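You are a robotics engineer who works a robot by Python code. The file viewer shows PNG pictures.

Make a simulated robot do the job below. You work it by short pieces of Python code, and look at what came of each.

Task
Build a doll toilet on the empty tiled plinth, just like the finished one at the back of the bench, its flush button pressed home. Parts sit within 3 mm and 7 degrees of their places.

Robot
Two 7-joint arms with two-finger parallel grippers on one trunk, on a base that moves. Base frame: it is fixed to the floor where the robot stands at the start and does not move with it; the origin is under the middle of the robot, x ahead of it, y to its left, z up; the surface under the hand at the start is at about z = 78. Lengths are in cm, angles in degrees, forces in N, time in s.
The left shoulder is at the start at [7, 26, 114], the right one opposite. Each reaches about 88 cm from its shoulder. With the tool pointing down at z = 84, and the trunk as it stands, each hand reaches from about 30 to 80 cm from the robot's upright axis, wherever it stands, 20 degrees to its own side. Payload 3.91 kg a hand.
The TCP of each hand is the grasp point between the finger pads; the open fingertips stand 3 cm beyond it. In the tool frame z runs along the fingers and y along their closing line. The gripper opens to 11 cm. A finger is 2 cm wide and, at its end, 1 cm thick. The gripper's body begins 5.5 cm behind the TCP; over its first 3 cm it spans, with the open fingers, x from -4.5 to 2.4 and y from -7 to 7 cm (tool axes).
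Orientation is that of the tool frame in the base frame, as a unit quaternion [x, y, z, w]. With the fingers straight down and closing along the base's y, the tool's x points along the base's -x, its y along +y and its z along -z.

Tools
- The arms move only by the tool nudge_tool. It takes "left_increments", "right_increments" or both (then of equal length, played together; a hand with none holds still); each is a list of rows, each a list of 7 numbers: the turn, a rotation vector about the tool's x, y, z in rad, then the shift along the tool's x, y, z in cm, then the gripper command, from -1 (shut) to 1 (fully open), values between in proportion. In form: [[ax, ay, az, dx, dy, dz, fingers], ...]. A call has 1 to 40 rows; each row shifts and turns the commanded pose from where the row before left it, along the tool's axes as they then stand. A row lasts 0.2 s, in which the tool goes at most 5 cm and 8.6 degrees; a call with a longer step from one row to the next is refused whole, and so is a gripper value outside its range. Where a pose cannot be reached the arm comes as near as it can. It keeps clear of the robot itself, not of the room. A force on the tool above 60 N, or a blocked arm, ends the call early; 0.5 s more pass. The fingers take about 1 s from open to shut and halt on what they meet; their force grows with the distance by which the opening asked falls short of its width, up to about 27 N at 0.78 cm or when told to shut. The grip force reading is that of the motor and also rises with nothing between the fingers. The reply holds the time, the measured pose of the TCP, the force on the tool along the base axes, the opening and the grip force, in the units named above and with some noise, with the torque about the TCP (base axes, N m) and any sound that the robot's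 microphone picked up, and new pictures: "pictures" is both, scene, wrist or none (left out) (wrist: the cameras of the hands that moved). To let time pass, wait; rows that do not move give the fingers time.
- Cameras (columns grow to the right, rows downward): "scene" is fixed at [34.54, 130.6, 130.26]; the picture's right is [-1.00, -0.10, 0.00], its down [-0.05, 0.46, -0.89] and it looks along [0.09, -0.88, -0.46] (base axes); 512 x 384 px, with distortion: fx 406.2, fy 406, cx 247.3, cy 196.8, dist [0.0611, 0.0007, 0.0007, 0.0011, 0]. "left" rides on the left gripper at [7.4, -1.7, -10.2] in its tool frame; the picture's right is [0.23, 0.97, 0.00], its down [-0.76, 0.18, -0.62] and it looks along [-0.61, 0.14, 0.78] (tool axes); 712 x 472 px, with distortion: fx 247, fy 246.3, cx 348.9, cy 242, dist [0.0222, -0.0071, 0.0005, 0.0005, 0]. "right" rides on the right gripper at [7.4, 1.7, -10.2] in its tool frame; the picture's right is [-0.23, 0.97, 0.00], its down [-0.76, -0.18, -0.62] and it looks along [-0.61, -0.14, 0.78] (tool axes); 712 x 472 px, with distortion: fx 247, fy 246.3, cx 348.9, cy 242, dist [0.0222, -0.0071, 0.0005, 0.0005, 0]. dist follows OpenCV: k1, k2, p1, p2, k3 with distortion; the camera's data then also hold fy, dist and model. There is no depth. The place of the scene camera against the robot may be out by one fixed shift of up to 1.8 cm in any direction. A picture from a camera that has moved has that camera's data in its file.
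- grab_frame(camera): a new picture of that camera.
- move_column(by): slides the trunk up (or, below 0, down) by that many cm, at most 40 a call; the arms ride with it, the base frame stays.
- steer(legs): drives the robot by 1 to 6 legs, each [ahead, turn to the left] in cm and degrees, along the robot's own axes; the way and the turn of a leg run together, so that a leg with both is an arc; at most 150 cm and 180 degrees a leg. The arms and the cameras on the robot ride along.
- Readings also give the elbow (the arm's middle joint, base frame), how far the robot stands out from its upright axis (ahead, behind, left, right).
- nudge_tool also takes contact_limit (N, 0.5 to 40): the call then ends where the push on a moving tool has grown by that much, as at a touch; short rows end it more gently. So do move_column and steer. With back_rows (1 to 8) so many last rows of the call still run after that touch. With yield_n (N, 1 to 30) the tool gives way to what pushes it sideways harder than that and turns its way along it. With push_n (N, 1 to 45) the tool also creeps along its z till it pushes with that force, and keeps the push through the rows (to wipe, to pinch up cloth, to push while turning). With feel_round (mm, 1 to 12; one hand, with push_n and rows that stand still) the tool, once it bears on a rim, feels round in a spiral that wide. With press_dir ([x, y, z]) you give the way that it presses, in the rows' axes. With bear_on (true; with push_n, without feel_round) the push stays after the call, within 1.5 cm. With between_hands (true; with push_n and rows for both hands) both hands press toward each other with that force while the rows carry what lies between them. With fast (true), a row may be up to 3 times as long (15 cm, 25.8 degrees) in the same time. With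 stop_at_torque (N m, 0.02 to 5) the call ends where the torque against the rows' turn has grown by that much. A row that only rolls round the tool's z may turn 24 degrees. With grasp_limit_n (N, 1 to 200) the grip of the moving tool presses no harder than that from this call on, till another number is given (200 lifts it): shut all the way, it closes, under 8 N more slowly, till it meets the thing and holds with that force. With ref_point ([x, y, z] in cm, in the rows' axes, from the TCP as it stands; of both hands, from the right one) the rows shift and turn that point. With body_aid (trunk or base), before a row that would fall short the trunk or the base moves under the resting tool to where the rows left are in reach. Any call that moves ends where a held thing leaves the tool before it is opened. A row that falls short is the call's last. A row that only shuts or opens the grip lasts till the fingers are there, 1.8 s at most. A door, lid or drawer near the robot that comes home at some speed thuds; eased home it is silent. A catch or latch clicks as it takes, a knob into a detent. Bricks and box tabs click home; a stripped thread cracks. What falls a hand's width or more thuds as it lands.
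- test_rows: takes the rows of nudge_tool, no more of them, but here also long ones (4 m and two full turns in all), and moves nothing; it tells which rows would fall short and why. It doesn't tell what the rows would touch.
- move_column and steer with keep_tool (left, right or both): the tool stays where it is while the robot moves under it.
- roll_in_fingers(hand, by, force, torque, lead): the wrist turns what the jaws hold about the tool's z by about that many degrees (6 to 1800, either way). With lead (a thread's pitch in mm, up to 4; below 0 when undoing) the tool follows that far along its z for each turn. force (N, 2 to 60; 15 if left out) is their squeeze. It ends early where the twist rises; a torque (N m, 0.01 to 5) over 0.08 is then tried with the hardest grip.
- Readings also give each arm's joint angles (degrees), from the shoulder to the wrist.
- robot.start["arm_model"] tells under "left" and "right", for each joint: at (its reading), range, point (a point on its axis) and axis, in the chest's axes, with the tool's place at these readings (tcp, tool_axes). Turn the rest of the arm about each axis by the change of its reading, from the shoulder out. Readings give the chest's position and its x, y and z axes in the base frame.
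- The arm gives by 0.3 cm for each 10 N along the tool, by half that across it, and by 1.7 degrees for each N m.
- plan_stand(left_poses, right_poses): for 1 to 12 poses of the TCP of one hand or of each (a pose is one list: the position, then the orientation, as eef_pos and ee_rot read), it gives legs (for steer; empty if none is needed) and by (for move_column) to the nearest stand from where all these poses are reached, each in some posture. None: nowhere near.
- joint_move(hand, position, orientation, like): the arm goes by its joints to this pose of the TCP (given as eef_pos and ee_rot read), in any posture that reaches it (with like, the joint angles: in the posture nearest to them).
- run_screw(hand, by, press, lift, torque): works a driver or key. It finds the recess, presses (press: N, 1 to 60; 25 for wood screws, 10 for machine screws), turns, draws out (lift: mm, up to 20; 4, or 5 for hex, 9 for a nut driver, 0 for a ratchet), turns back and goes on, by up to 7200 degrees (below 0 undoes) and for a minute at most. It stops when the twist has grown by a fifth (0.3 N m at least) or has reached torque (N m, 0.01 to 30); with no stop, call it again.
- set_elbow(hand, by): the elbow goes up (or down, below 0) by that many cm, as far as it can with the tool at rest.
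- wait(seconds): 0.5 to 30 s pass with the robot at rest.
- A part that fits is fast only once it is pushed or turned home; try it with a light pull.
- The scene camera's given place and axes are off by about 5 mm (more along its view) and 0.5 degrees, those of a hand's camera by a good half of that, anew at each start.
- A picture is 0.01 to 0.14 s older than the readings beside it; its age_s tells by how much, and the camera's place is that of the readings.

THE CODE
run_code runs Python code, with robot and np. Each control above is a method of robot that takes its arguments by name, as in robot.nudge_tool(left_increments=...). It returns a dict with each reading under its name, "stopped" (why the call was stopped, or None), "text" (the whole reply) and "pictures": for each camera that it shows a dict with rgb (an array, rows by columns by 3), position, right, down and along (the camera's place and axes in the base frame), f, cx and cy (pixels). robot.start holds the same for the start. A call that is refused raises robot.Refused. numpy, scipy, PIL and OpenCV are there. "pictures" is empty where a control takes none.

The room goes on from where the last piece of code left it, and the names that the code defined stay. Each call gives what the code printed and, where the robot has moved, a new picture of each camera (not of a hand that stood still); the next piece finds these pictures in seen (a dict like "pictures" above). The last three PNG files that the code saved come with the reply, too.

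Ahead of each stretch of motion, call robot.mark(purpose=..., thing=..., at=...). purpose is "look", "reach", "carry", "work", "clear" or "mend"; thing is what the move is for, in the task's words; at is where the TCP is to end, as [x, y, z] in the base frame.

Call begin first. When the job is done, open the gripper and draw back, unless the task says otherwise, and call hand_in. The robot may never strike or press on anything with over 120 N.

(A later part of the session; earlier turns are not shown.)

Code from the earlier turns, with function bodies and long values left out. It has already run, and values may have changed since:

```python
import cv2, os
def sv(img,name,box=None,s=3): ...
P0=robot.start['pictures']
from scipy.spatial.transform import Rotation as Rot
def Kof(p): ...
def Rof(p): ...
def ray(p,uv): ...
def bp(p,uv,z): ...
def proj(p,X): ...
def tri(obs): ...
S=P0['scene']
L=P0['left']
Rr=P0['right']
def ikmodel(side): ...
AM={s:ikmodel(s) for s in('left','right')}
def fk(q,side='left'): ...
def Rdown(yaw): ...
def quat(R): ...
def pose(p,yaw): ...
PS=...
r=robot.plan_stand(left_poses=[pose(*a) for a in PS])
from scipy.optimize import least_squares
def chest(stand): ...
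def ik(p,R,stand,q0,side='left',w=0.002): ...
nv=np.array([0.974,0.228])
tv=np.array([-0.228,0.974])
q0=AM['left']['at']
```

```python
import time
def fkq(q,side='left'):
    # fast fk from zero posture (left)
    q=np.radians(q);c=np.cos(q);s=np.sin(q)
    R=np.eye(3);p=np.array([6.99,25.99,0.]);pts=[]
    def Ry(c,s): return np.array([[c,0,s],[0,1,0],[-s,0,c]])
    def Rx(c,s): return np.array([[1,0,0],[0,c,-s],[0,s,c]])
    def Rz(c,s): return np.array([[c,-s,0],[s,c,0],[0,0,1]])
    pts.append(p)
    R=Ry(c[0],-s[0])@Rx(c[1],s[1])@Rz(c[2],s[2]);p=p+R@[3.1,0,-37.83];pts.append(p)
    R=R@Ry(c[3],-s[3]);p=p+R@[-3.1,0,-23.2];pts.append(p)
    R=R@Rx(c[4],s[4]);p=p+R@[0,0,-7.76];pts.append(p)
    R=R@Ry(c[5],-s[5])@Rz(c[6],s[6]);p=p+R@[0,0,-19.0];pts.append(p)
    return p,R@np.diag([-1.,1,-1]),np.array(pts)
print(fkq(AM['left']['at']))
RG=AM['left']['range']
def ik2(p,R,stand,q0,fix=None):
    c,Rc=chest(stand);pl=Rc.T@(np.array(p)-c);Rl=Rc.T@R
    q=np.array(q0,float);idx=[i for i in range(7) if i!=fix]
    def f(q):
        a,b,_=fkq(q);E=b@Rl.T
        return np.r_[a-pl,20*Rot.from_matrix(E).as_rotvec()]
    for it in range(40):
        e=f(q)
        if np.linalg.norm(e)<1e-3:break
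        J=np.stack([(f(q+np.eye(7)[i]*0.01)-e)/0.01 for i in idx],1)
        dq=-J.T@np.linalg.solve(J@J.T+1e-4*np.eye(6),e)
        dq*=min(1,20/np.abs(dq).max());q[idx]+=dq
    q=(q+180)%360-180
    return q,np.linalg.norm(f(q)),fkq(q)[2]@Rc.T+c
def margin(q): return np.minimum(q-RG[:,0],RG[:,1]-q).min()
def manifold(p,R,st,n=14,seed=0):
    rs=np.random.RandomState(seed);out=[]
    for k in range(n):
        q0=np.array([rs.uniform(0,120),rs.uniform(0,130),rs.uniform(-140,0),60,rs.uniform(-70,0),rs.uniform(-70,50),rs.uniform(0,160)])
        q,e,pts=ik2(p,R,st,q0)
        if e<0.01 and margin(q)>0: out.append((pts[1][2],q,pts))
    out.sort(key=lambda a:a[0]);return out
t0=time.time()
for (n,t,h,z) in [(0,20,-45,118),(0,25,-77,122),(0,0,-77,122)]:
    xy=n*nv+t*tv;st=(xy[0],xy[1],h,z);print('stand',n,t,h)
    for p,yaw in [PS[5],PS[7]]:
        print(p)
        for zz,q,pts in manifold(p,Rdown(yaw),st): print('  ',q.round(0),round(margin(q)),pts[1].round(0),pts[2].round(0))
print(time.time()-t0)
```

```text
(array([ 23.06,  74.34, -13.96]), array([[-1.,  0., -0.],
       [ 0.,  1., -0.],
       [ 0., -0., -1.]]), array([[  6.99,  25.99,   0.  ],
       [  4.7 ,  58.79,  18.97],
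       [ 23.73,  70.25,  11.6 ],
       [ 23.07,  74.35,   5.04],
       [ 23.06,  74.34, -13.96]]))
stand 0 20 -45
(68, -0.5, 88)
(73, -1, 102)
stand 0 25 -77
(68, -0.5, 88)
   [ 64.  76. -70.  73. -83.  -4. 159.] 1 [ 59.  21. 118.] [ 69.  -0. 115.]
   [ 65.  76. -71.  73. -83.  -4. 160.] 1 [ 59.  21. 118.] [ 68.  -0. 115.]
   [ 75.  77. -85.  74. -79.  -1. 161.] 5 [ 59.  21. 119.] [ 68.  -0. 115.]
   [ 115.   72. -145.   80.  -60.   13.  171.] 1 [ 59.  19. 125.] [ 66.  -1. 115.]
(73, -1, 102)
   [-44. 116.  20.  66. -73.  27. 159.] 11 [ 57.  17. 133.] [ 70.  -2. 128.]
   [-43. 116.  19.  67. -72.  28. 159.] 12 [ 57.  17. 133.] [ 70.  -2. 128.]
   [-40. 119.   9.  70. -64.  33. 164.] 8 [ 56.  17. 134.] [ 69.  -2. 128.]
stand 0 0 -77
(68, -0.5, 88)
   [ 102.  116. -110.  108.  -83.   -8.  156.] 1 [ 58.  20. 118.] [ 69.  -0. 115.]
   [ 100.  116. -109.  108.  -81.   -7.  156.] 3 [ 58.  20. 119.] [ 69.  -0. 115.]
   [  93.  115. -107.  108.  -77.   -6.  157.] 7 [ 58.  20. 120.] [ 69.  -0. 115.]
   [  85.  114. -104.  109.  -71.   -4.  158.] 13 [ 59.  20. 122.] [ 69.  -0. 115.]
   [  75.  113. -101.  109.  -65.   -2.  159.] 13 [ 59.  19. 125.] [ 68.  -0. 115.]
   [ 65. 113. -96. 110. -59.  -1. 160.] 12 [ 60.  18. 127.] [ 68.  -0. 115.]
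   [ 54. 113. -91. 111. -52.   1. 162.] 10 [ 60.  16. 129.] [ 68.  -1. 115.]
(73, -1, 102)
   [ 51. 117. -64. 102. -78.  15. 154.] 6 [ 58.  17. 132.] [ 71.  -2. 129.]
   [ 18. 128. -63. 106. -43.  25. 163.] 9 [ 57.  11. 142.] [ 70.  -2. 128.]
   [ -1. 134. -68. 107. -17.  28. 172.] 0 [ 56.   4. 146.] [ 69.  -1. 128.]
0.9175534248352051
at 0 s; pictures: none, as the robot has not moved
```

```python
cardA=np.array([49.5,8.8,104.6]);cardB=cardA+np.r_[tv*40.5,0];cardC=np.array([35.2,12.0,78]);
CP=np.array([cardA+(cardB-cardA)*a+(cardC-cardA)*b for a in np.linspace(0,1,21) for b in np.linspace(0,1,10)])
def cardclr(pts):
    sp=np.vstack([np.linspace(pts[i],pts[i+1],10) for i in range(4)])
    return np.linalg.norm(sp[:,None]-CP[None],axis=2).min()
for (n,t,h,z) in [(0,20,-45,122),(0,25,-60,122),(2,30,-77,122)]:
    xy=n*nv+t*tv;st=(xy[0],xy[1],h,z);print('stand',n,t,h)
    for p,yaw in [PS[0],PS[3],PS[5],PS[6],PS[7]]:
        print(p)
        M=manifold(p,Rdown(yaw+180),st,n=16)
        for zz,q,pts in M[::3]: print('  ',q.round(0),round(margin(q)),pts[1].round(0),round(cardclr(pts),1))
```

```text
stand 0 20 -45
(44, 90, 87)
   [ 155.  133.  -57.   53.   -2. -105.  139.] 10 [ 32.  62. 101.] 12.7
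   [ -52.   55.  139.   18.  -69.  -82. -158.] 8 [ 29.  68. 111.] 19.5
(53, 81.6, 83)
   [ -38.   59.  108.   22.  -81.  -68. -135.] 3 [ 35.  65. 109.] 15.1
   [-35.  91. -97.  50.  50.  29.   5.] 31 [ 44.  61. 120.] 17.2
   [   6.   93. -132.   53.   44.   32.   -0.] 15 [ 44.  61. 121.] 17.8
   [  35.   99. -142.   59.   20.   37.  -20.] 5 [ 42.  63. 124.] 19.9
   [  55.  104. -140.   60.   -7.   38.  -40.] 7 [ 40.  64. 124.] 21.1
(68, -0.5, 88)
   [  88.   25. -108.   44.  -75.   12.  -27.] 9 [ 53.  17. 120.] 15.6
(73, -1, 94)
   [  69.    9.  -10.   29.   62. -105.  156.] 10 [ 48.  11. 111.] 6.7
   [  93.   13. -145.   21.  -67.   51.  -30.] 2 [ 50.  11. 121.] 16.4
   [  93.   13. -145.   21.  -66.   51.  -30.] 2 [ 50.  11. 121.] 16.5
   [  94.   14. -145.   25.  -65.   50.  -27.] 2 [ 50.  12. 122.] 17.3
(73, -1, 102)
stand 0 25 -60
(44, 90, 87)
   [ 140.  140.  -35.   49.   -5. -103.  140.] 7 [ 32.  61. 102.] 12.0
(53, 81.6, 83)
   [ 155.  140.  -55.   58.    4. -104.  140.] 7 [36. 56. 98.] 5.2
   [ 114.  127.  -82.   10.  -79.  -29. -130.] 5 [ 39.  63. 114.] 14.9
   [ -61.   69. -107.   24.   76.    5.   36.] 5 [ 43.  61. 115.] 13.6
(68, -0.5, 88)
   [  91.   46. -112.   58.  -71.   12.  -19.] 13 [ 56.  19. 121.] 16.9
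(73, -1, 94)
   [  95.   37. -120.   32.  -78.   25.  -36.] 6 [ 54.  14. 123.] 18.3
(73, -1, 102)
stand 2 30 -77
(44, 90, 87)
(53, 81.6, 83)
   [ -40.   31.  144.   52.   15. -101.  128.] 3 [38. 55. 99.] 4.3
(68, -0.5, 88)
   [ 73.  69. -79.  65. -83.  -3. -20.] 1 [ 59.  21. 118.] 14.6
   [  96.   68. -118.   71.  -69.    9.  -12.] 15 [ 59.  20. 122.] 17.6
(73, -1, 94)
   [  94.   64. -104.   49.  -84.    8.  -31.] 0 [ 58.  17. 123.] 17.9
   [-59. 139. -26.  71.   6.  42.  31.] 7 [ 53.  10. 134.] 24.1
(73, -1, 102)
   [-46. 132.  -6.  70. -38.  45.   3.] 15 [ 54.  15. 137.] 25.5
   [131.  37. 147.  73.   8.  48.  32.] 0 [ 51.  11. 139.] 25.5
at 0 s; pictures: none, as the robot has not moved
```

```python
def bestm(p,R,st,n=24):
    M=manifold(p,R,st,n=n)
    M=[m for m in M if m[2][1][2]>st[3]-2]
    if not M: return None
    M.sort(key=lambda m:-margin(m[1]));return M[0]
for z in (114,124):
  for (n,t,h),PP in [((0,15,-77),[PS[5],PS[7]]),((0,0,-77),[PS[5],PS[7]]),((0,62,-77),[PS[0],PS[2],PS[4],PS[8]]),((0,75,-77),[PS[0],PS[2],PS[4],PS[8]]),((0,45,-77),[PS[0],PS[2],PS[4],PS[8]]),((0,40,-30),[PS[0],PS[2],PS[4],PS[8]]),((0,27,-15),[PS[0],PS[2],PS[4],PS[8]])]:
    xy=n*nv+t*tv;st=(xy[0],xy[1],h,z);print('stand',n,t,h,z)
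    for p,yaw in PP:
        m=bestm(p,Rdown(yaw+180),st)
        print('  ',p,None if m is None else (m[1].round(0),round(margin(m[1])),m[2][1].round(0),round(cardclr(m[2]),1)))
```

```text
stand 0 15 -77 114
   (68, -0.5, 88) (array([ -8., 115., -30., 102., -48.,  17.,  -2.]), 32, array([ 58.,  17., 128.]), np.float64(18.1))
   (73, -1, 102) (array([ -4., 123., -21.,  86., -66.,  34., -17.]), 18, array([ 56.,  17., 133.]), np.float64(20.6))
stand 0 0 -77 114
   (68, -0.5, 88) (array([ 39., 121., -73., 115., -53.,  10., -15.]), 26, array([ 58.,  16., 128.]), np.float64(17.9))
   (73, -1, 102) (array([ 29., 129., -52., 102., -67.,  29., -25.]), 17, array([ 55.,  15., 134.]), np.float64(21.1))
stand 0 62 -77 114
   (44, 90, 87) (array([  32.,  136., -136.,  111.,    4.,   17.,  -19.]), 11, array([ 36.,  81., 135.]), np.float64(30.5))
   (57, 71.5, 86) (array([ -9., 125., -94., 106.,  13.,  19., -16.]), 22, array([ 45.,  64., 133.]), np.float64(25.7))
   (49.5, 65.8, 86) (array([ 60., 127., -90., 123., -60.,   2.,   3.]), 20, array([ 40.,  84., 124.]), np.float64(19.8))
   (44, 90, 102) (array([   3.,  140., -142.,  110.,   35.,   34.,  -11.]), 5, array([ 37.,  69., 141.]), np.float64(30.1))
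stand 0 75 -77 114
   (44, 90, 87) (array([ -35.,  120., -108.,  121.,   51.,    6.,    4.]), 23, array([ 45.,  71., 128.]), np.float64(30.7))
   (57, 71.5, 86) (array([ 28., 115., -69., 100., -48.,  16., -22.]), 32, array([ 43.,  85., 127.]), np.float64(28.1))
   (49.5, 65.8, 86) (array([ 27., 114., -60., 116., -54.,   6.,  18.]), 28, array([ 44.,  84., 126.]), np.float64(19.8))
   (44, 90, 102) (array([ -23.,  140., -125.,  121.,   48.,   28.,    3.]), 7, array([ 37.,  69., 140.]), np.float64(35.8))
stand 0 45 -77 114
   (44, 90, 87) (array([ 63., 115., 139.,  76.,  70.,  17.,   2.]), 8, array([ 45.,  67., 120.]), np.float64(17.0))
   (57, 71.5, 86) (array([  31.,  129., -127.,   97.,   -0.,   25.,  -40.]), 18, array([ 44.,  62., 132.]), np.float64(21.0))
   (49.5, 65.8, 86) (array([ -30.,  113., -119.,  117.,   56.,    6.,   -4.]), 27, array([ 53.,  46., 125.]), np.float64(16.3))
   (44, 90, 102) None
stand 0 40 -30 114
   (44, 90, 87) (array([ 13., 118., -61., 103., -41.,  18., -34.]), 29, array([ 25.,  89., 129.]), np.float64(32.5))
   (57, 71.5, 86) (array([115.,  21., 124.,  96.,  45.,  19.,  -2.]), 23, array([ 46.,  56., 127.]), np.float64(20.8))
   (49.5, 65.8, 86) (array([-38., 112.,  15., 116., -61.,   5.,  -3.]), 23, array([ 37.,  83., 124.]), np.float64(19.8))
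   (44, 90, 102) (array([ 24., 127., -47., 100., -66.,  30., -42.]), 18, array([ 20.,  88., 134.]), np.float64(32.5))
stand 0 27 -15 114
   (44, 90, 87) (array([116.,  40., 115.,  80.,  50.,  26.,   4.]), 32, array([ 38.,  69., 125.]), np.float64(25.1))
   (57, 71.5, 86) (array([ 110.,   62., -130.,   76.,  -71.,   15.,  -67.]), 13, array([ 34.,  76., 119.]), np.float64(26.8))
   (49.5, 65.8, 86) (array([-44., 131.,   3., 106., -37.,  15., -13.]), 16, array([ 34.,  72., 130.]), np.float64(19.4))
   (44, 90, 102) (array([-12., 128., -30.,  80., -51.,  44., -51.]), 19, array([ 22.,  77., 135.]), np.float64(33.4))
stand 0 15 -77 124
   (68, -0.5, 88) (array([-30., 108., -19.,  97., -39.,  10.,  -2.]), 36, array([ 61.,  14., 132.]), np.float64(20.7))
   (73, -1, 102) (array([ -9., 114., -22.,  89., -58.,  25., -13.]), 26, array([ 59.,  17., 138.]), np.float64(25.5))
stand 0 0 -77 124
   (68, -0.5, 88) (array([ 54., 111., -95., 109., -49.,  -0., -18.]), 35, array([ 61.,  16., 130.]), np.float64(20.7))
   (73, -1, 102) (array([ 28., 123., -64., 105., -52.,  20., -19.]), 24, array([ 58.,  14., 141.]), np.float64(25.5))
stand 0 62 -77 124
   (44, 90, 87) (array([ -30.,   93., -123.,  101.,   64.,   -2.,    3.]), 20, array([ 49.,  70., 124.]), np.float64(26.8))
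   (57, 71.5, 86) (array([-14., 111., -88.,  99.,  12.,  11., -15.]), 36, array([ 49.,  65., 134.]), np.float64(28.4))
   (49.5, 65.8, 86) (array([  47.,  115., -106.,  116.,  -33.,   -5.,    2.]), 28, array([ 45.,  78., 132.]), np.float64(19.8))
   (44, 90, 102) (array([  17.,  135., -139.,  112.,   20.,   22.,  -15.]), 8, array([ 38.,  75., 147.]), np.float64(35.5))
stand 0 75 -77 124
   (44, 90, 87) (array([-34., 109., -95., 114.,  39.,  -3.,   6.]), 30, array([ 47.,  75., 132.]), np.float64(36.4))
   (57, 71.5, 86) (array([ 33., 104., -83.,  94., -41.,   9., -23.]), 43, array([ 46.,  84., 130.]), np.float64(28.5))
   (49.5, 65.8, 86) (array([ 34., 102., -76., 109., -48.,  -3.,  14.]), 35, array([ 46.,  83., 129.]), np.float64(19.8))
   (44, 90, 102) (array([ -41.,  124., -115.,  122.,   61.,   12.,    4.]), 22, array([ 44.,  69., 139.]), np.float64(37.1))
stand 0 45 -77 124
   (44, 90, 87) (array([ 83., 116., 129.,  70.,  60.,  13.,   2.]), 18, array([ 45.,  69., 124.]), np.float64(23.0))
   (57, 71.5, 86) (array([ -33.,   96., -112.,   86.,   55.,    7.,  -11.]), 29, array([ 53.,  52., 125.]), np.float64(20.4))
   (49.5, 65.8, 86) (array([ -32.,  102., -105.,  110.,   47.,   -3.,   -1.]), 34, array([ 54.,  49., 129.]), np.float64(19.8))
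   (44, 90, 102) (array([ 54., 116., 142.,  76.,  75.,  19.,   3.]), 5, array([ 45.,  66., 133.]), np.float64(26.3))
stand 0 40 -30 124
   (44, 90, 87) (array([ 22., 104., -71.,  96., -41.,   9., -37.]), 43, array([ 27.,  91., 131.]), np.float64(37.3))
   (57, 71.5, 86) (array([  94.,   74., -122.,   86.,  -62.,    3.,  -53.]), 22, array([ 39.,  82., 123.]), np.float64(28.6))
   (49.5, 65.8, 86) (array([  92.,   76., -119.,  107.,  -64.,   -7.,  -11.]), 20, array([ 38.,  83., 123.]), np.float64(19.8))
   (44, 90, 102) (array([ 27., 119., -58., 102., -58.,  19., -38.]), 26, array([ 22.,  91., 139.]), np.float64(37.3))
stand 0 27 -15 124
   (44, 90, 87) (array([  95.,   85., -122.,   68.,  -65.,   10.,  -65.]), 19, array([ 23.,  84., 123.]), np.float64(36.0))
   (57, 71.5, 86) (array([ 93.,  18., 125.,  71.,  56.,  14.,   7.]), 22, array([ 45.,  54., 124.]), np.float64(20.4))
   (49.5, 65.8, 86) (array([  92.,   68., -118.,   96.,  -64.,   -2.,  -27.]), 20, array([ 32.,  78., 123.]), np.float64(19.8))
   (44, 90, 102) (array([-12., 112., -19.,  79., -62.,  27., -57.]), 22, array([ 22.,  82., 136.]), np.float64(37.9))
at 0 s; pictures: none, as the robot has not moved
```

```python
LOG={}
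def snap(cam,name=None,n=6):
    fs=[]
    for i in range(n):
        r=robot.grab_frame(camera=cam);fs.append(r['pictures'][cam])
    p=dict(fs[0]);p['rgbf']=np.mean([f['rgb'].astype(np.float32) for f in fs],0);p['rgb']=np.clip(p['rgbf']+.5,0,255).astype(np.uint8)
    for k in('position','right','down','along'): p[k]=np.mean([f[k] for f in fs],0)
    p['sd']=np.std([f['position'] for f in fs],0);p['r']=r
    if name: LOG[name]=p
    return p
L0=snap('left','L0');R0=snap('right','R0');S0=snap('scene','S0')
print(L0['r']['text']);print(L0['position'],L0['sd'],L['position'])
print('card top left',bp(S0,[(174,123)],104.5))
sv(L0['rgb'],'a.png',(180,35,370,205),s=7)
sv(S0['rgb'],'b.png',(130,240,290,384),s=8)
sv(S0['rgb'],'c.png',(280,215,395,325),s=10)
```

```text
taken
[ 15.71  72.69 110.29] [0. 0. 0.] [ 15.71  72.69 110.29]
card top left [[ 58.16  49.13 104.5 ]]
at 0 s; pictures: a.png, b.png, c.png
```

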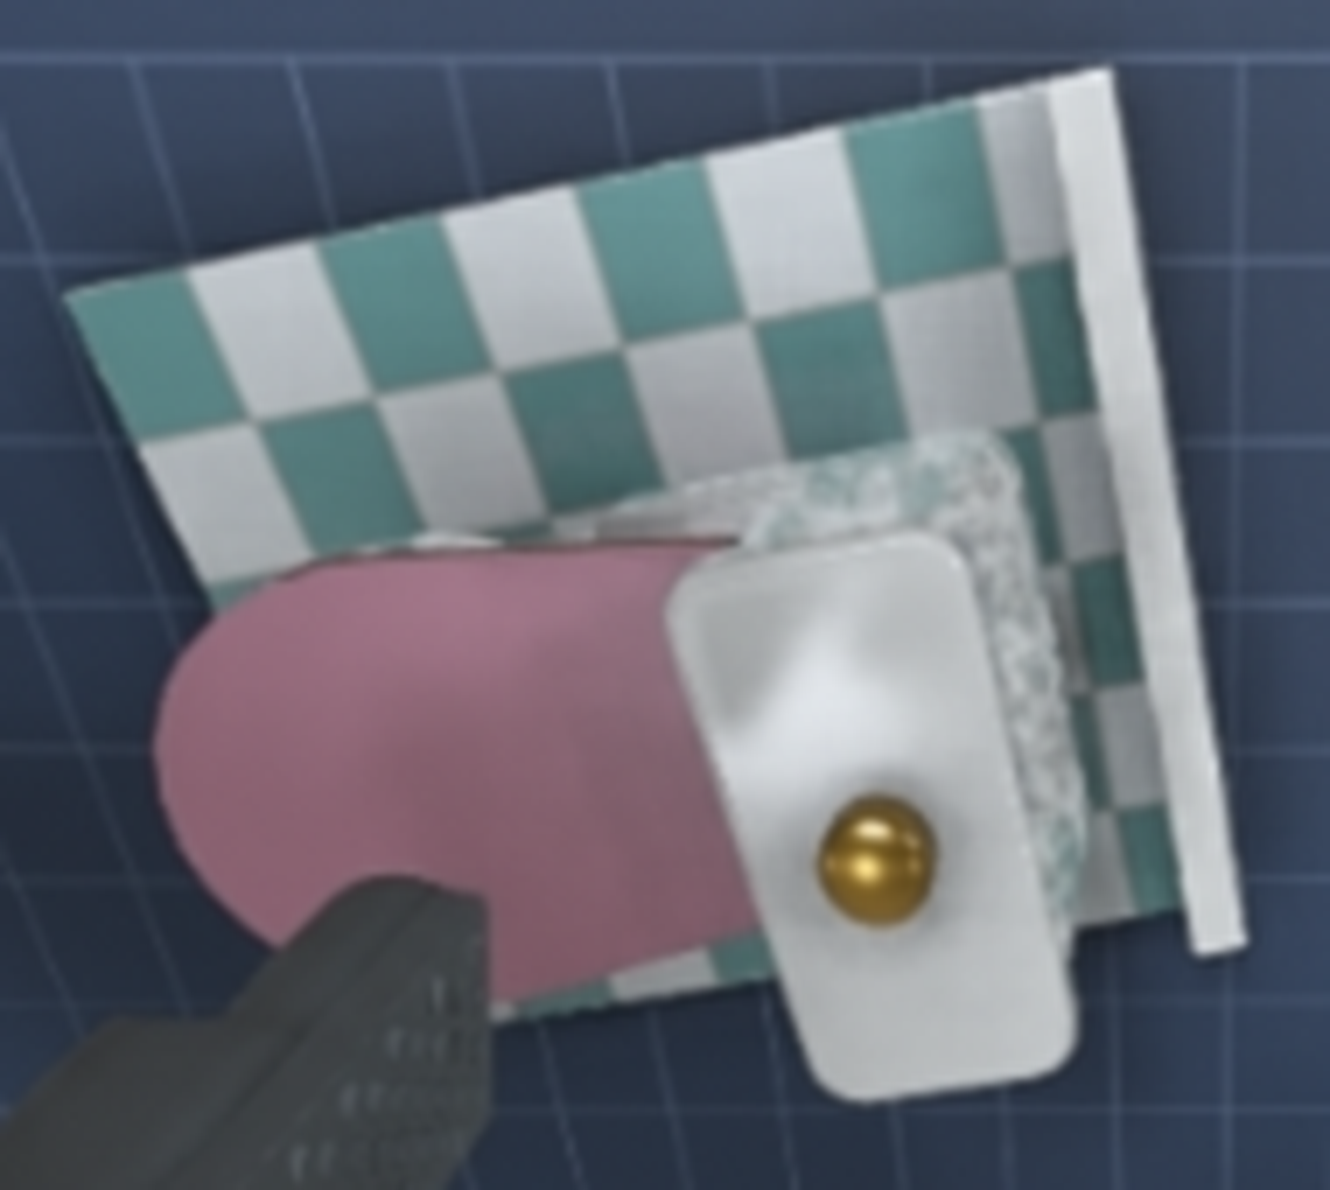

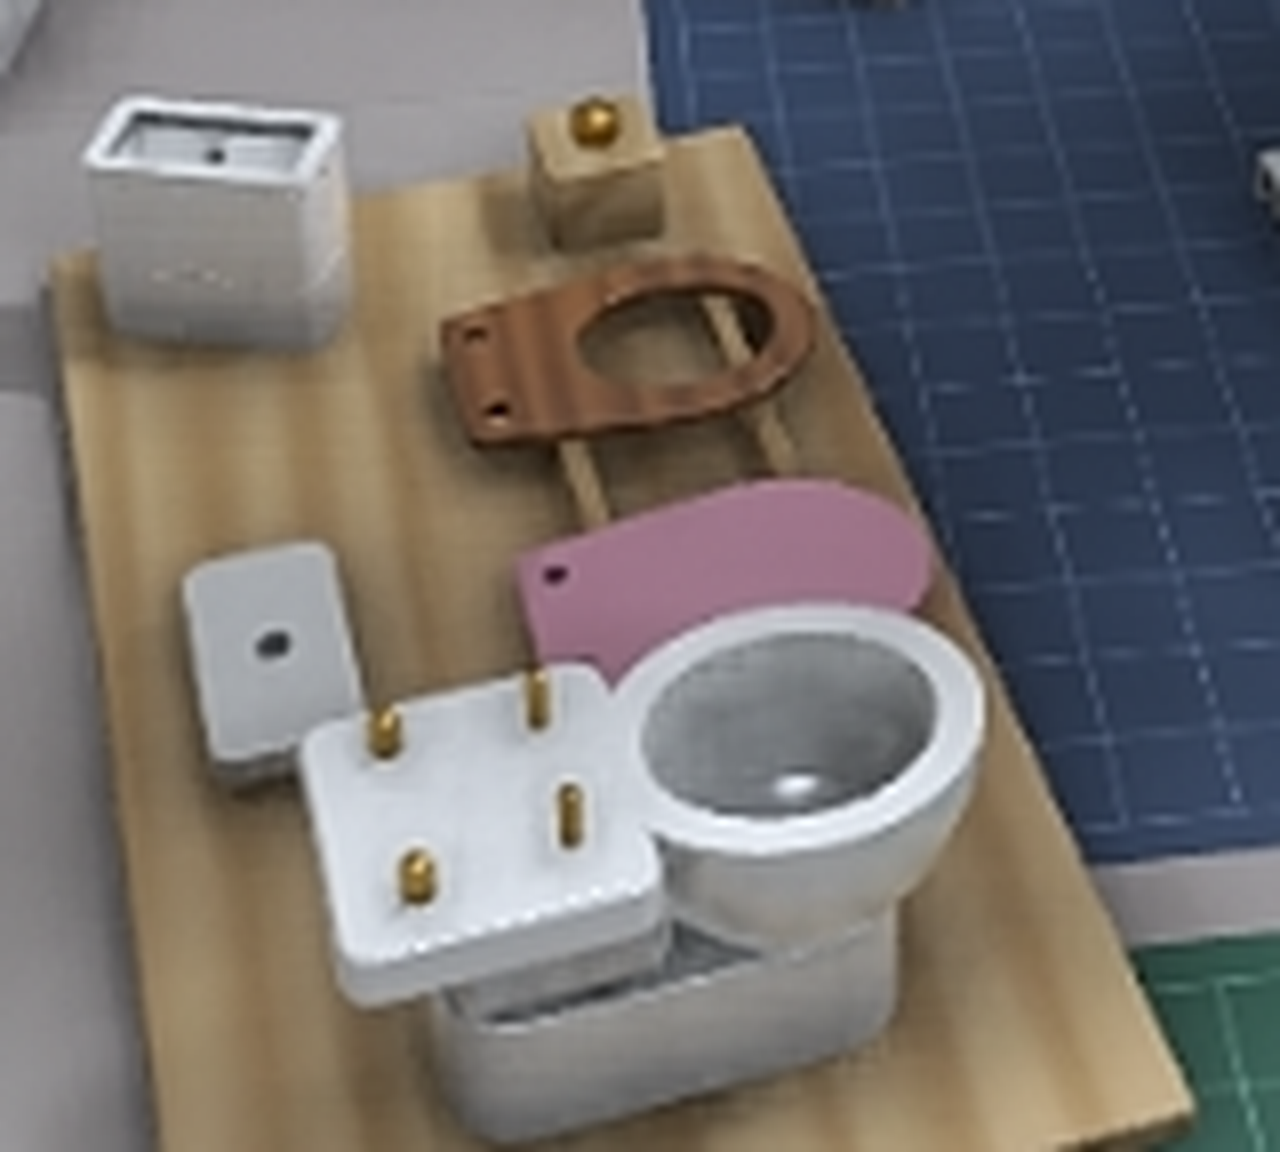

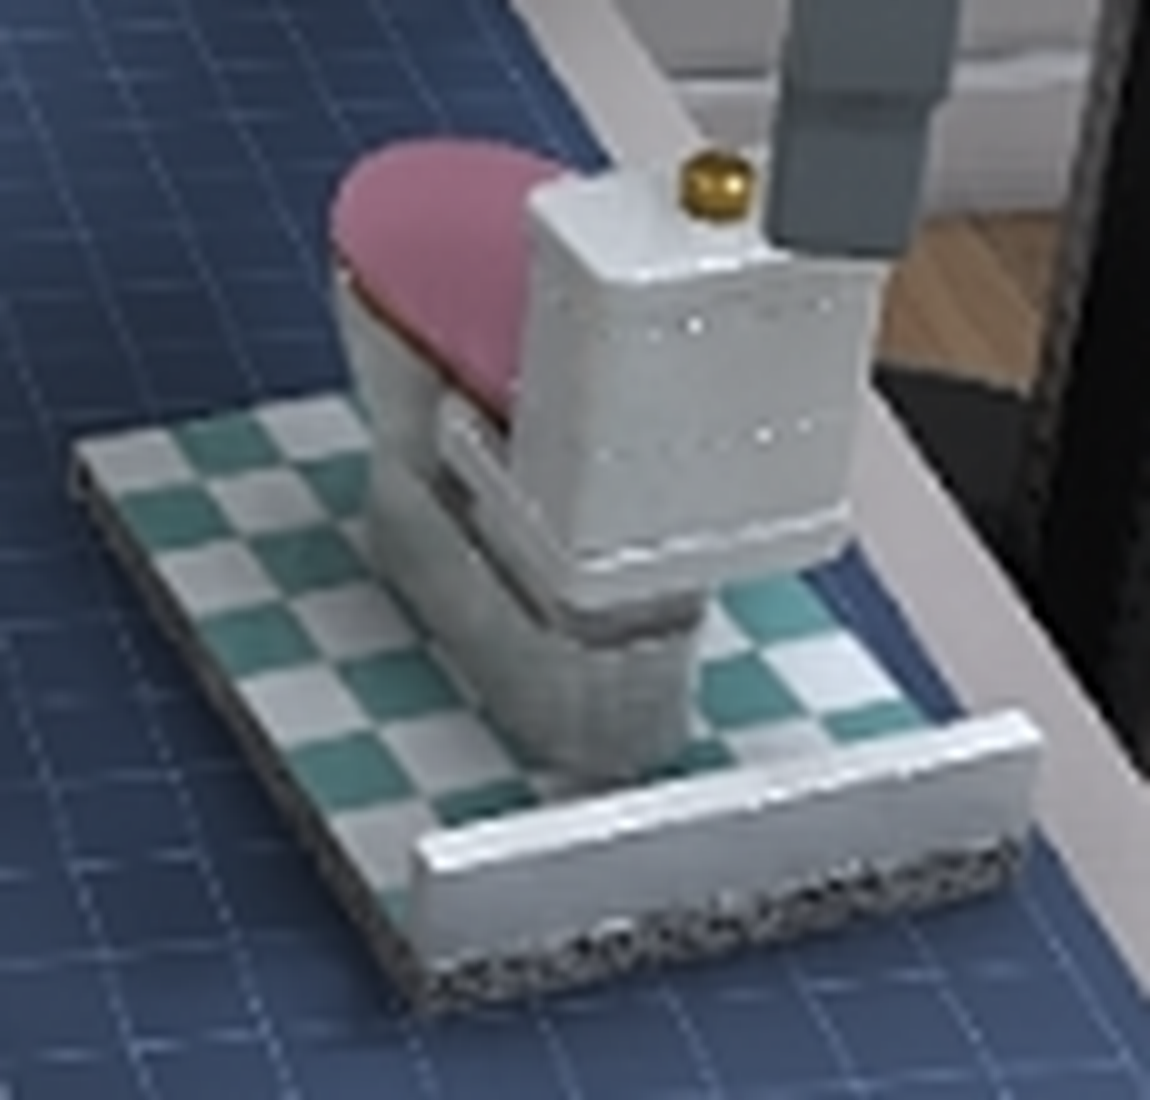

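```python
robot.mark(purpose='reach',thing='toilet bowl',at=[45,90,100])
r=robot.move_column(by=20);print(r['text'])
L1=snap('left','L1');R1=snap('right','R1')
print(L1['position'],R1['position'])
sv(L1['rgb'],'a.png',(200,40,460,280),s=5)
sv(R1['rgb'],'b.png',(260,150,480,300),s=6)
```

```text
clock: 3.0
left_eef_pos: [23.08, 74.32, 119.76]
left_ee_rot: [0.0, 1.0, -0.001, 0.0]
left_contact_force: [-0.5, -1.0, 0.0]
left_moment: [0.02, -0.02, 0.01]
left_grip_width: 11.0
left_finger_force: 0.0
left_joint angles: [13.7, 123.4, -43.6, 89.8, -62.8, 32.4, 80.9]
left_elbow: [4.43, 58.73, 152.86]
right_eef_pos: [31.55, 1.76, 131.69]
right_ee_rot: [0.0, 1.0, 0.0, -0.001]
right_contact_force: [0.2, -0.1, 0.2]
right_moment: [-0.02, -0.01, -0.02]
right_grip_width: 10.99
right_finger_force: 0.1
right_joint angles: [131.8, 0.5, -82.3, 116.5, -74.6, 40.0, -145.5]
right_elbow: [35.07, -23.23, 159.11]
trunk travel left (down, up): [-85.0, 9.0]
robot x, y, heading: [-0.09, -0.28, 0.1]
stands out: [43.2, 28.4, 81.4, 32.3]
chest position: [0.01, 0.12, 133.79]
chest axes: [[1.0, 0.0, -0.0003], [0.0, 1.0, -0.0005], [0.0003, 0.0005, 1.0]]
[ 15.69  72.69 130.17] [ 24.18   3.22 141.92]
at 3 s; pictures: scene, right, left, a.png, b.png
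```

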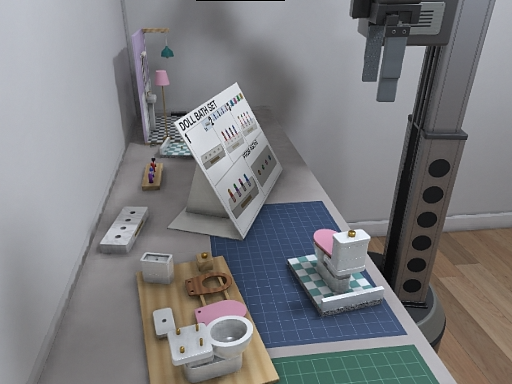

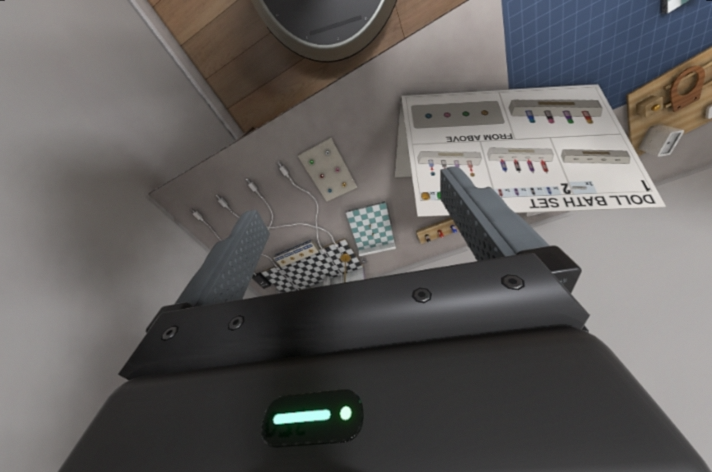

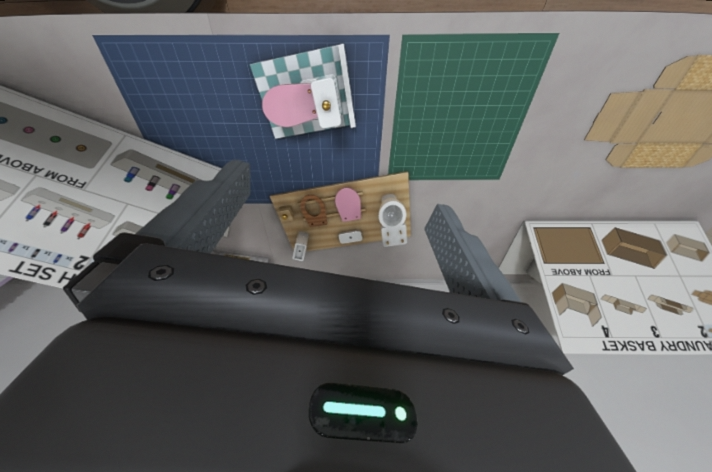

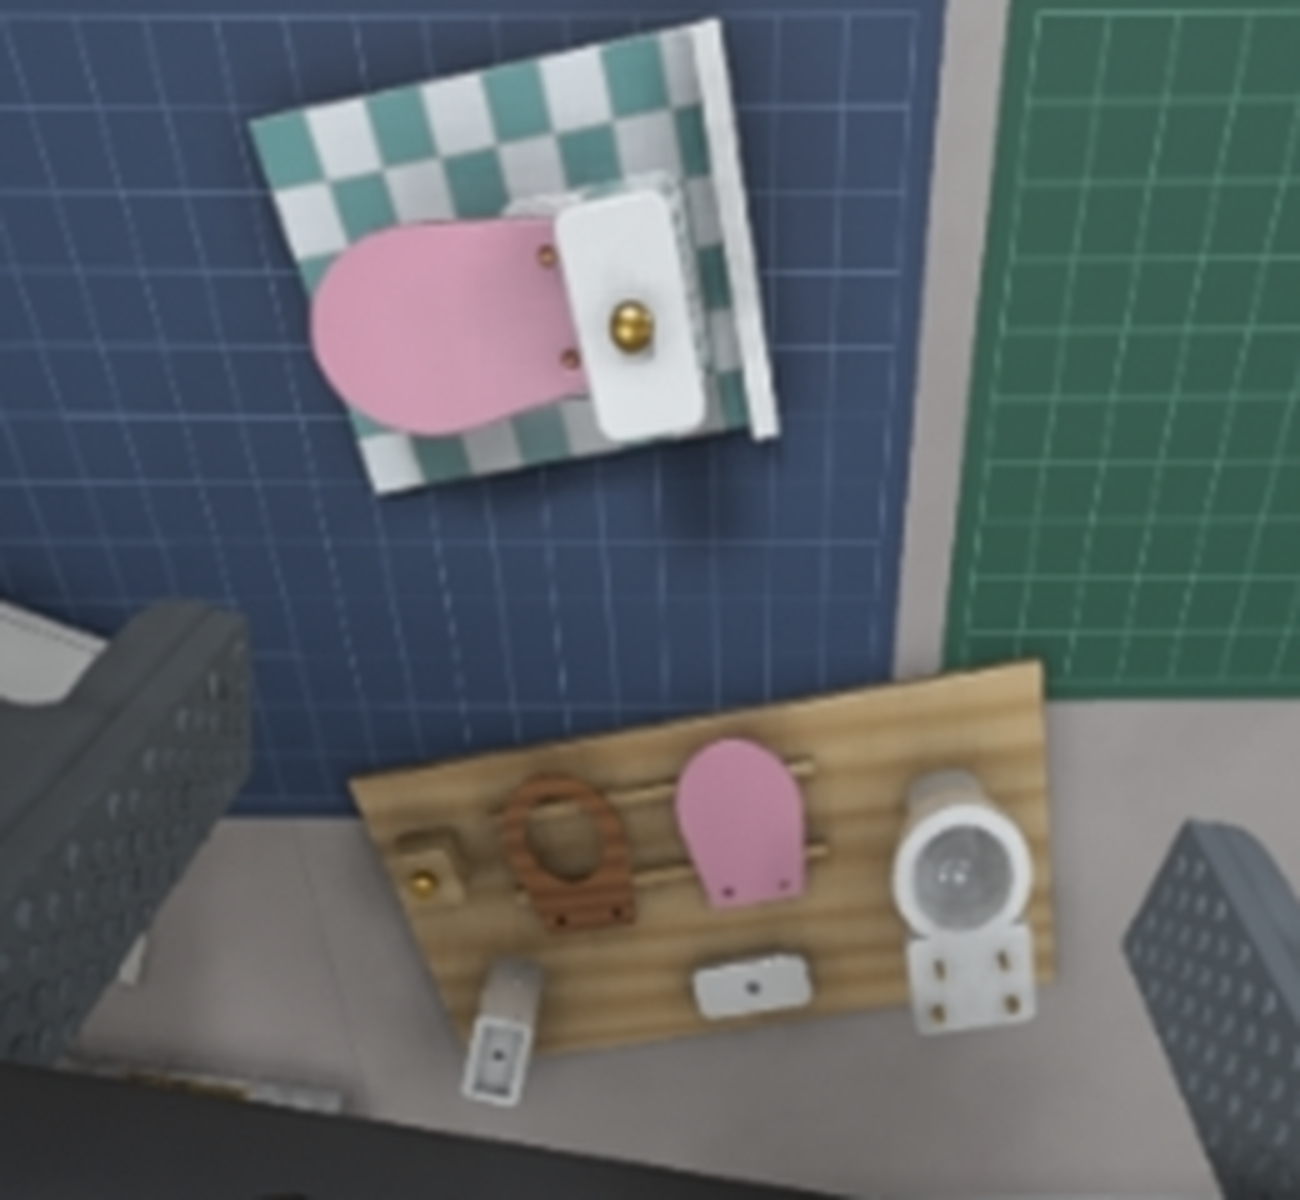

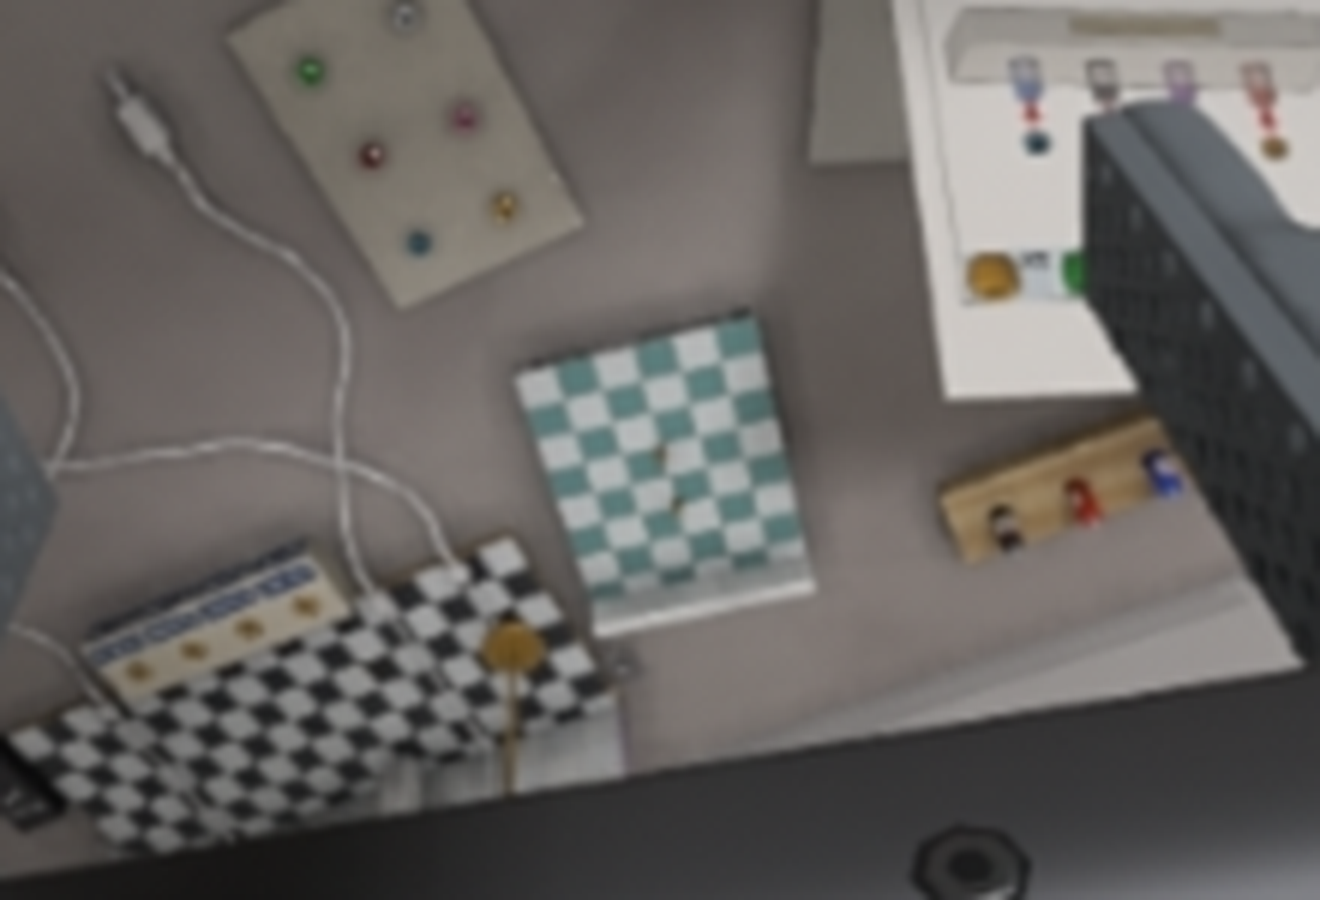

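```python
def px(box,s,x,y): return (box[0]+(x)/s-0.5,box[1]+(y)/s-0.5)
def gray(p): return p['rgbf'].mean(2).astype(np.float32) if 'rgbf' in p else p['rgb'].mean(2).astype(np.float32)
def subpix(p,uv,w=3,ch=0):
    g=p['rgbf'][:,:,ch].astype(np.float32).copy()
    c=np.array(uv,np.float32).reshape(-1,1,2).copy()
    cv2.cornerSubPix(g,c,(w,w),(-1,-1),(cv2.TERM_CRITERIA_EPS+cv2.TERM_CRITERIA_MAX_ITER,60,1e-3))
    return c.reshape(-1,2).astype(float)
bR=(260,150);f=lambda x,y:px(bR,6,x,y)
print('plinth corners',bp(R1,[f(514,375),f(755,318)],79.2),'wall top',bp(R1,[f(597,636),f(815,592)],82))
print('pegs',bp(R1,[f(660,452),f(678,500)],79.4))
print('lamp base',bp(R1,[f(513,648)],79.3),'room corner',bp(R1,[f(515,537),f(618,690)],79))
print('lamp tri',tri([(R1,f(513,648)),(S0,(167,137.8))]))
print('card TL',tri([(R1,(665,206)),(S0,(174,123))]),'TR',tri([(R1,f(945,398)),(S0,(236.5,82))]))
b0=(180,35);g0=lambda x,y:px(b0,7,x,y);b1=(200,40);g1=lambda x,y:px(b1,5,x,y)
c0=subpix(L0,[g0(*a) for a in[(252,420),(374,395),(498,370),(623,346),(751,319),(880,293),(1011,267)]],4)
c1=subpix(L1,[g1(*a) for a in[(329,181),(384,169),(440,158),(497,146),(554,134),(612,122),(671,110)]],3)
T=np.array([tri([(L0,a),(L1,b)])[0] for a,b in zip(c0,c1)]);print(T,np.linalg.norm(np.diff(T,axis=0),axis=1))
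print(bp(L0,c0,79.2),bp(L1,c1,79.2))
print('button',tri([(L0,g0(877,860)),(L1,g1(632,326))]))
for nm,a,b in[('seat holes',(562,919),(189.3,281.3)),('seat h2',(617,912),(192,291)),('lid h',(729,891),(199.2,311.5)),('clid',(753,987),(163.7,320.2)),('button',(423,883),(204,254.8)),('cist hole',(497,1056),(156.5,259)),('peg',(937,1014),(177.7,331)),('peg',(1011,1003),(181.7,349))]:
    print(nm,tri([(L1,g1(*a)),(S0,b)]))
```

```text
plinth corners [[61.59 -6.59 79.2 ]
 [61.1   5.42 79.2 ]] wall top [[76.98 -5.66 82.  ]
 [76.52  6.16 82.  ]]
pegs [[67.63 -0.37 79.4 ]
 [70.86  0.01 79.4 ]]
lamp base [[ 79.18 -10.9   79.3 ]] room corner [[71.63 -8.96 79.  ]
 [84.06 -5.76 79.  ]]
lamp tri (array([ 78.72, -10.78,  79.79]), [array([-0. , -0.1]), array([-0., -0.])])
card TL (array([ 57.64,  50.5 , 104.83]), [array([0.3, 0.9]), array([0.6, 0.5])]) TR (array([ 49.79,   9.57, 105.  ]), [array([-0. , -0.2]), array([-0.1, -0.1])])
[[23.   59.71 79.49]
 [22.23 61.52 79.57]
 [21.42 63.45 79.78]
 [20.68 65.2  79.73]
 [19.86 67.12 80.15]
 [19.07 68.91 80.49]
 [18.31 70.76 80.89]] [1.97 2.1  1.9  2.13 1.98 2.03]
[[23.09 59.6  79.2 ]
 [22.34 61.41 79.2 ]
 [21.55 63.29 79.2 ]
 [20.81 65.1  79.2 ]
 [20.01 66.97 79.2 ]
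 [19.25 68.78 79.2 ]
 [18.47 70.65 79.2 ]] [[23.02 59.62 79.2 ]
 [22.24 61.42 79.2 ]
 [21.46 63.33 79.2 ]
 [20.69 65.1  79.2 ]
 [19.91 67.   79.2 ]
 [19.13 68.79 79.2 ]
 [18.4  70.68 79.2 ]]
button (array([22.47, 71.05, 92.73]), [array([0.1, 0.1]), array([-0.1, -0. ])])
seat holes (array([51.  , 71.43, 80.61]), [array([-0.8,  1.8]), array([1.9, 1.7])])
seat h2 (array([49.95, 73.97, 80.58]), [array([-0.8,  1.6]), array([1.8, 1.5])])
lid h (array([47.56, 78.97, 80.58]), [array([-0.8,  1.7]), array([2.1, 1.6])])
clid (array([53.01, 81.44, 80.49]), [array([-0.8,  1.7]), array([2.2, 1.8])])
button (array([49.41, 64.96, 82.15]), [array([-0.9,  1.9]), array([1.8, 1.6])])
cist hole (array([57.6 , 69.5 , 83.86]), [array([-0.7,  1.7]), array([1.7, 1.7])])
peg (array([48.3 , 88.96, 86.23]), [array([-0.8,  1.7]), array([2.3, 1.9])])
peg (array([46.95, 92.01, 86.21]), [array([-0.9,  1.7]), array([2.5, 2. ])])
at 3 s; pictures: none, as the robot has not moved
```

```python
from scipy.spatial.transform import Slerp
ST={'r':r,'g':1.0}
def cur():
    r=ST['r'];return np.array(r['left_eef_pos'],float),Rot.from_quat(r['left_ee_rot']).as_matrix()
def gcmd(w): return float(np.clip(w/5.5-1,-1,1))
def smooth_path(pts,rad):
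    pts=[np.array(p,float) for p in pts];out=[pts[0]]
    for i in range(1,len(pts)-1):
        a,b,c=pts[i-1],pts[i],pts[i+1]
        r1=min(rad,np.linalg.norm(b-a)*(0.5 if i>1 else 0.7));r2=min(rad,np.linalg.norm(c-b)*(0.5 if i<len(pts)-2 else 0.7))
        s=b+(a-b)/np.linalg.norm(a-b)*r1;e=b+(c-b)/np.linalg.norm(c-b)*r2
        for u in np.linspace(0,1,12): out.append((1-u)**2*s+2*u*(1-u)*b+u*u*e)
    out.append(pts[-1]);out=np.array(out)
    d=np.r_[0,np.cumsum(np.linalg.norm(np.diff(out,axis=0),axis=1))]
    return out,d
def mkrows(way,R1=None,g=None,v=3.5,w=7.0,rad=5,rs=(0,1),gs=(0,1),start=None,n=None):
    p0,R0=start if start else cur()
    if R1 is None: R1=R0
    g0=ST['g'];g1=g0 if g is None else g
    P,d=smooth_path([p0]+list(way),rad)
    rv=Rot.from_matrix(R0.T@R1).as_rotvec();ang=np.degrees(np.linalg.norm(rv))
    def prof(n):
        u=(np.arange(n)+0.5)/n;sp=np.minimum(1,np.minimum(u,1-u)/0.25*0.75+0.25) if n>2 else np.ones(n)
        return np.r_[0,np.cumsum(sp)/sp.sum()]
    N=n or 1
    while True:
        s=prof(N);sr=np.clip((s-rs[0])/(rs[1]-rs[0]),0,1)
        if n or (np.diff(s).max()*d[-1]<=v and np.diff(sr).max()*ang<=w): break
        N+=1
    rows=[];pp,Rp=p0,R0
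    for k in range(1,N+1):
        p=np.array([np.interp(s[k]*d[-1],d,P[:,j]) for j in range(3)]) if d[-1]>1e-9 else p0
        R=R0@Rot.from_rotvec(rv*sr[k]).as_matrix()
        gg=g0+(g1-g0)*np.clip((s[k]-gs[0])/(gs[1]-gs[0]),0,1)
        rows.append([*map(float,Rot.from_matrix(Rp.T@R).as_rotvec()),*map(float,Rp.T@(p-pp)),float(gg)]);pp,Rp=p,R
    return rows
def brief(r):
    p=np.array(r['left_eef_pos']);R=Rot.from_quat(r['left_ee_rot']).as_matrix()
    e=Rot.from_matrix(R@np.diag([-1.,1,-1])).as_euler('zyx',degrees=True)
    print('t',r['clock'],'p',p,'yaw,tilt',e,'F',r['left_contact_force'],'M',r['left_moment'],'w',r['left_grip_width'],'ff',r['left_finger_force'],'q',r['left_joint angles'],'elb',r['left_elbow'],'base',r['robot x, y, heading'],'chest z',r['chest position'][2],'stopped',r['stopped'])
    known=('clock','left_','right_','trunk travel','robot x','stands out','chest ')
    for l in r['text'].split('\n'):
        if not l.startswith(known): print('   |',l)
def run(rows,**k):
    r=robot.nudge_tool(left_increments=rows,**k);ST['r']=r;ST['g']=rows[-1][6];brief(r);return r
def drive(legs,**k):
    r=robot.steer(legs=legs,**k);ST['r']=r;brief(r);return r
rows=mkrows([(2,64,117)],Rdown(-79.5),g=gcmd(9))
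print(len(rows));print(robot.test_rows(left_increments=rows)['text'])
print('back edge',bp(R1,[f(1240,580),f(800,735)],78)@np.r_[nv,0])
```

```text
14
every row is in reach
back edge [88.95 89.82]
at 3 s; pictures: scene
```

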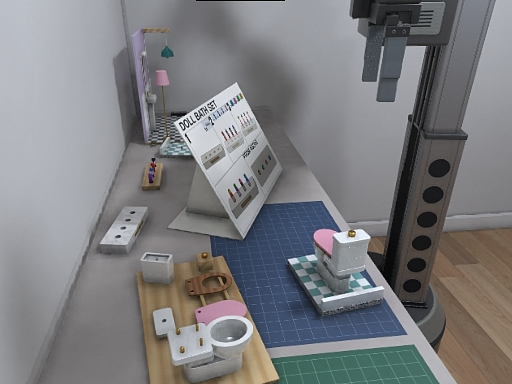

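```python
robot.mark(purpose='reach',thing='toilet bowl',at=[46,84,112])
run(rows)
drive([[0,-76.6],[-72,0]])
L2=snap('left','L2');print(L2['position'])
sv(L2['rgb'],'a.png',(150,0,560,280),s=3.5)
```

```text
t 6.4 p [  2.11  64.02 117.23] yaw,tilt [-79.54  -0.18  -0.15] F [0.9, 1.1, -0.4] M [0.02, 0.01, 0.04] w 8.98 ff 0.1 q [41.1, 146.8, -83.2, 122.8, -48.4, 20.6, -3.1] elb [-12.35, 49.15, 156.84] base [-0.09, -0.28, 0.1] chest z 133.83 stopped None
   | left joints allow a turn about the tool's z of: [170.0, -170.0]
t 13.5 p [ 46.18  83.29 117.2 ] yaw,tilt [-156.35    0.15   -0.38] F [-0.3, 0.8, 0.2] M [0.01, -0.01, 0.03] w 8.98 ff 0.0 q [41.1, 146.8, -83.2, 122.7, -48.3, 20.7, -3.2] elb [28.53, 93.56, 156.86] base [-16.61, 70.18, -76.8] chest z 133.98 stopped None
[ 52.29  87.96 127.34]
at 13 s; pictures: scene, right, left, a.png
```

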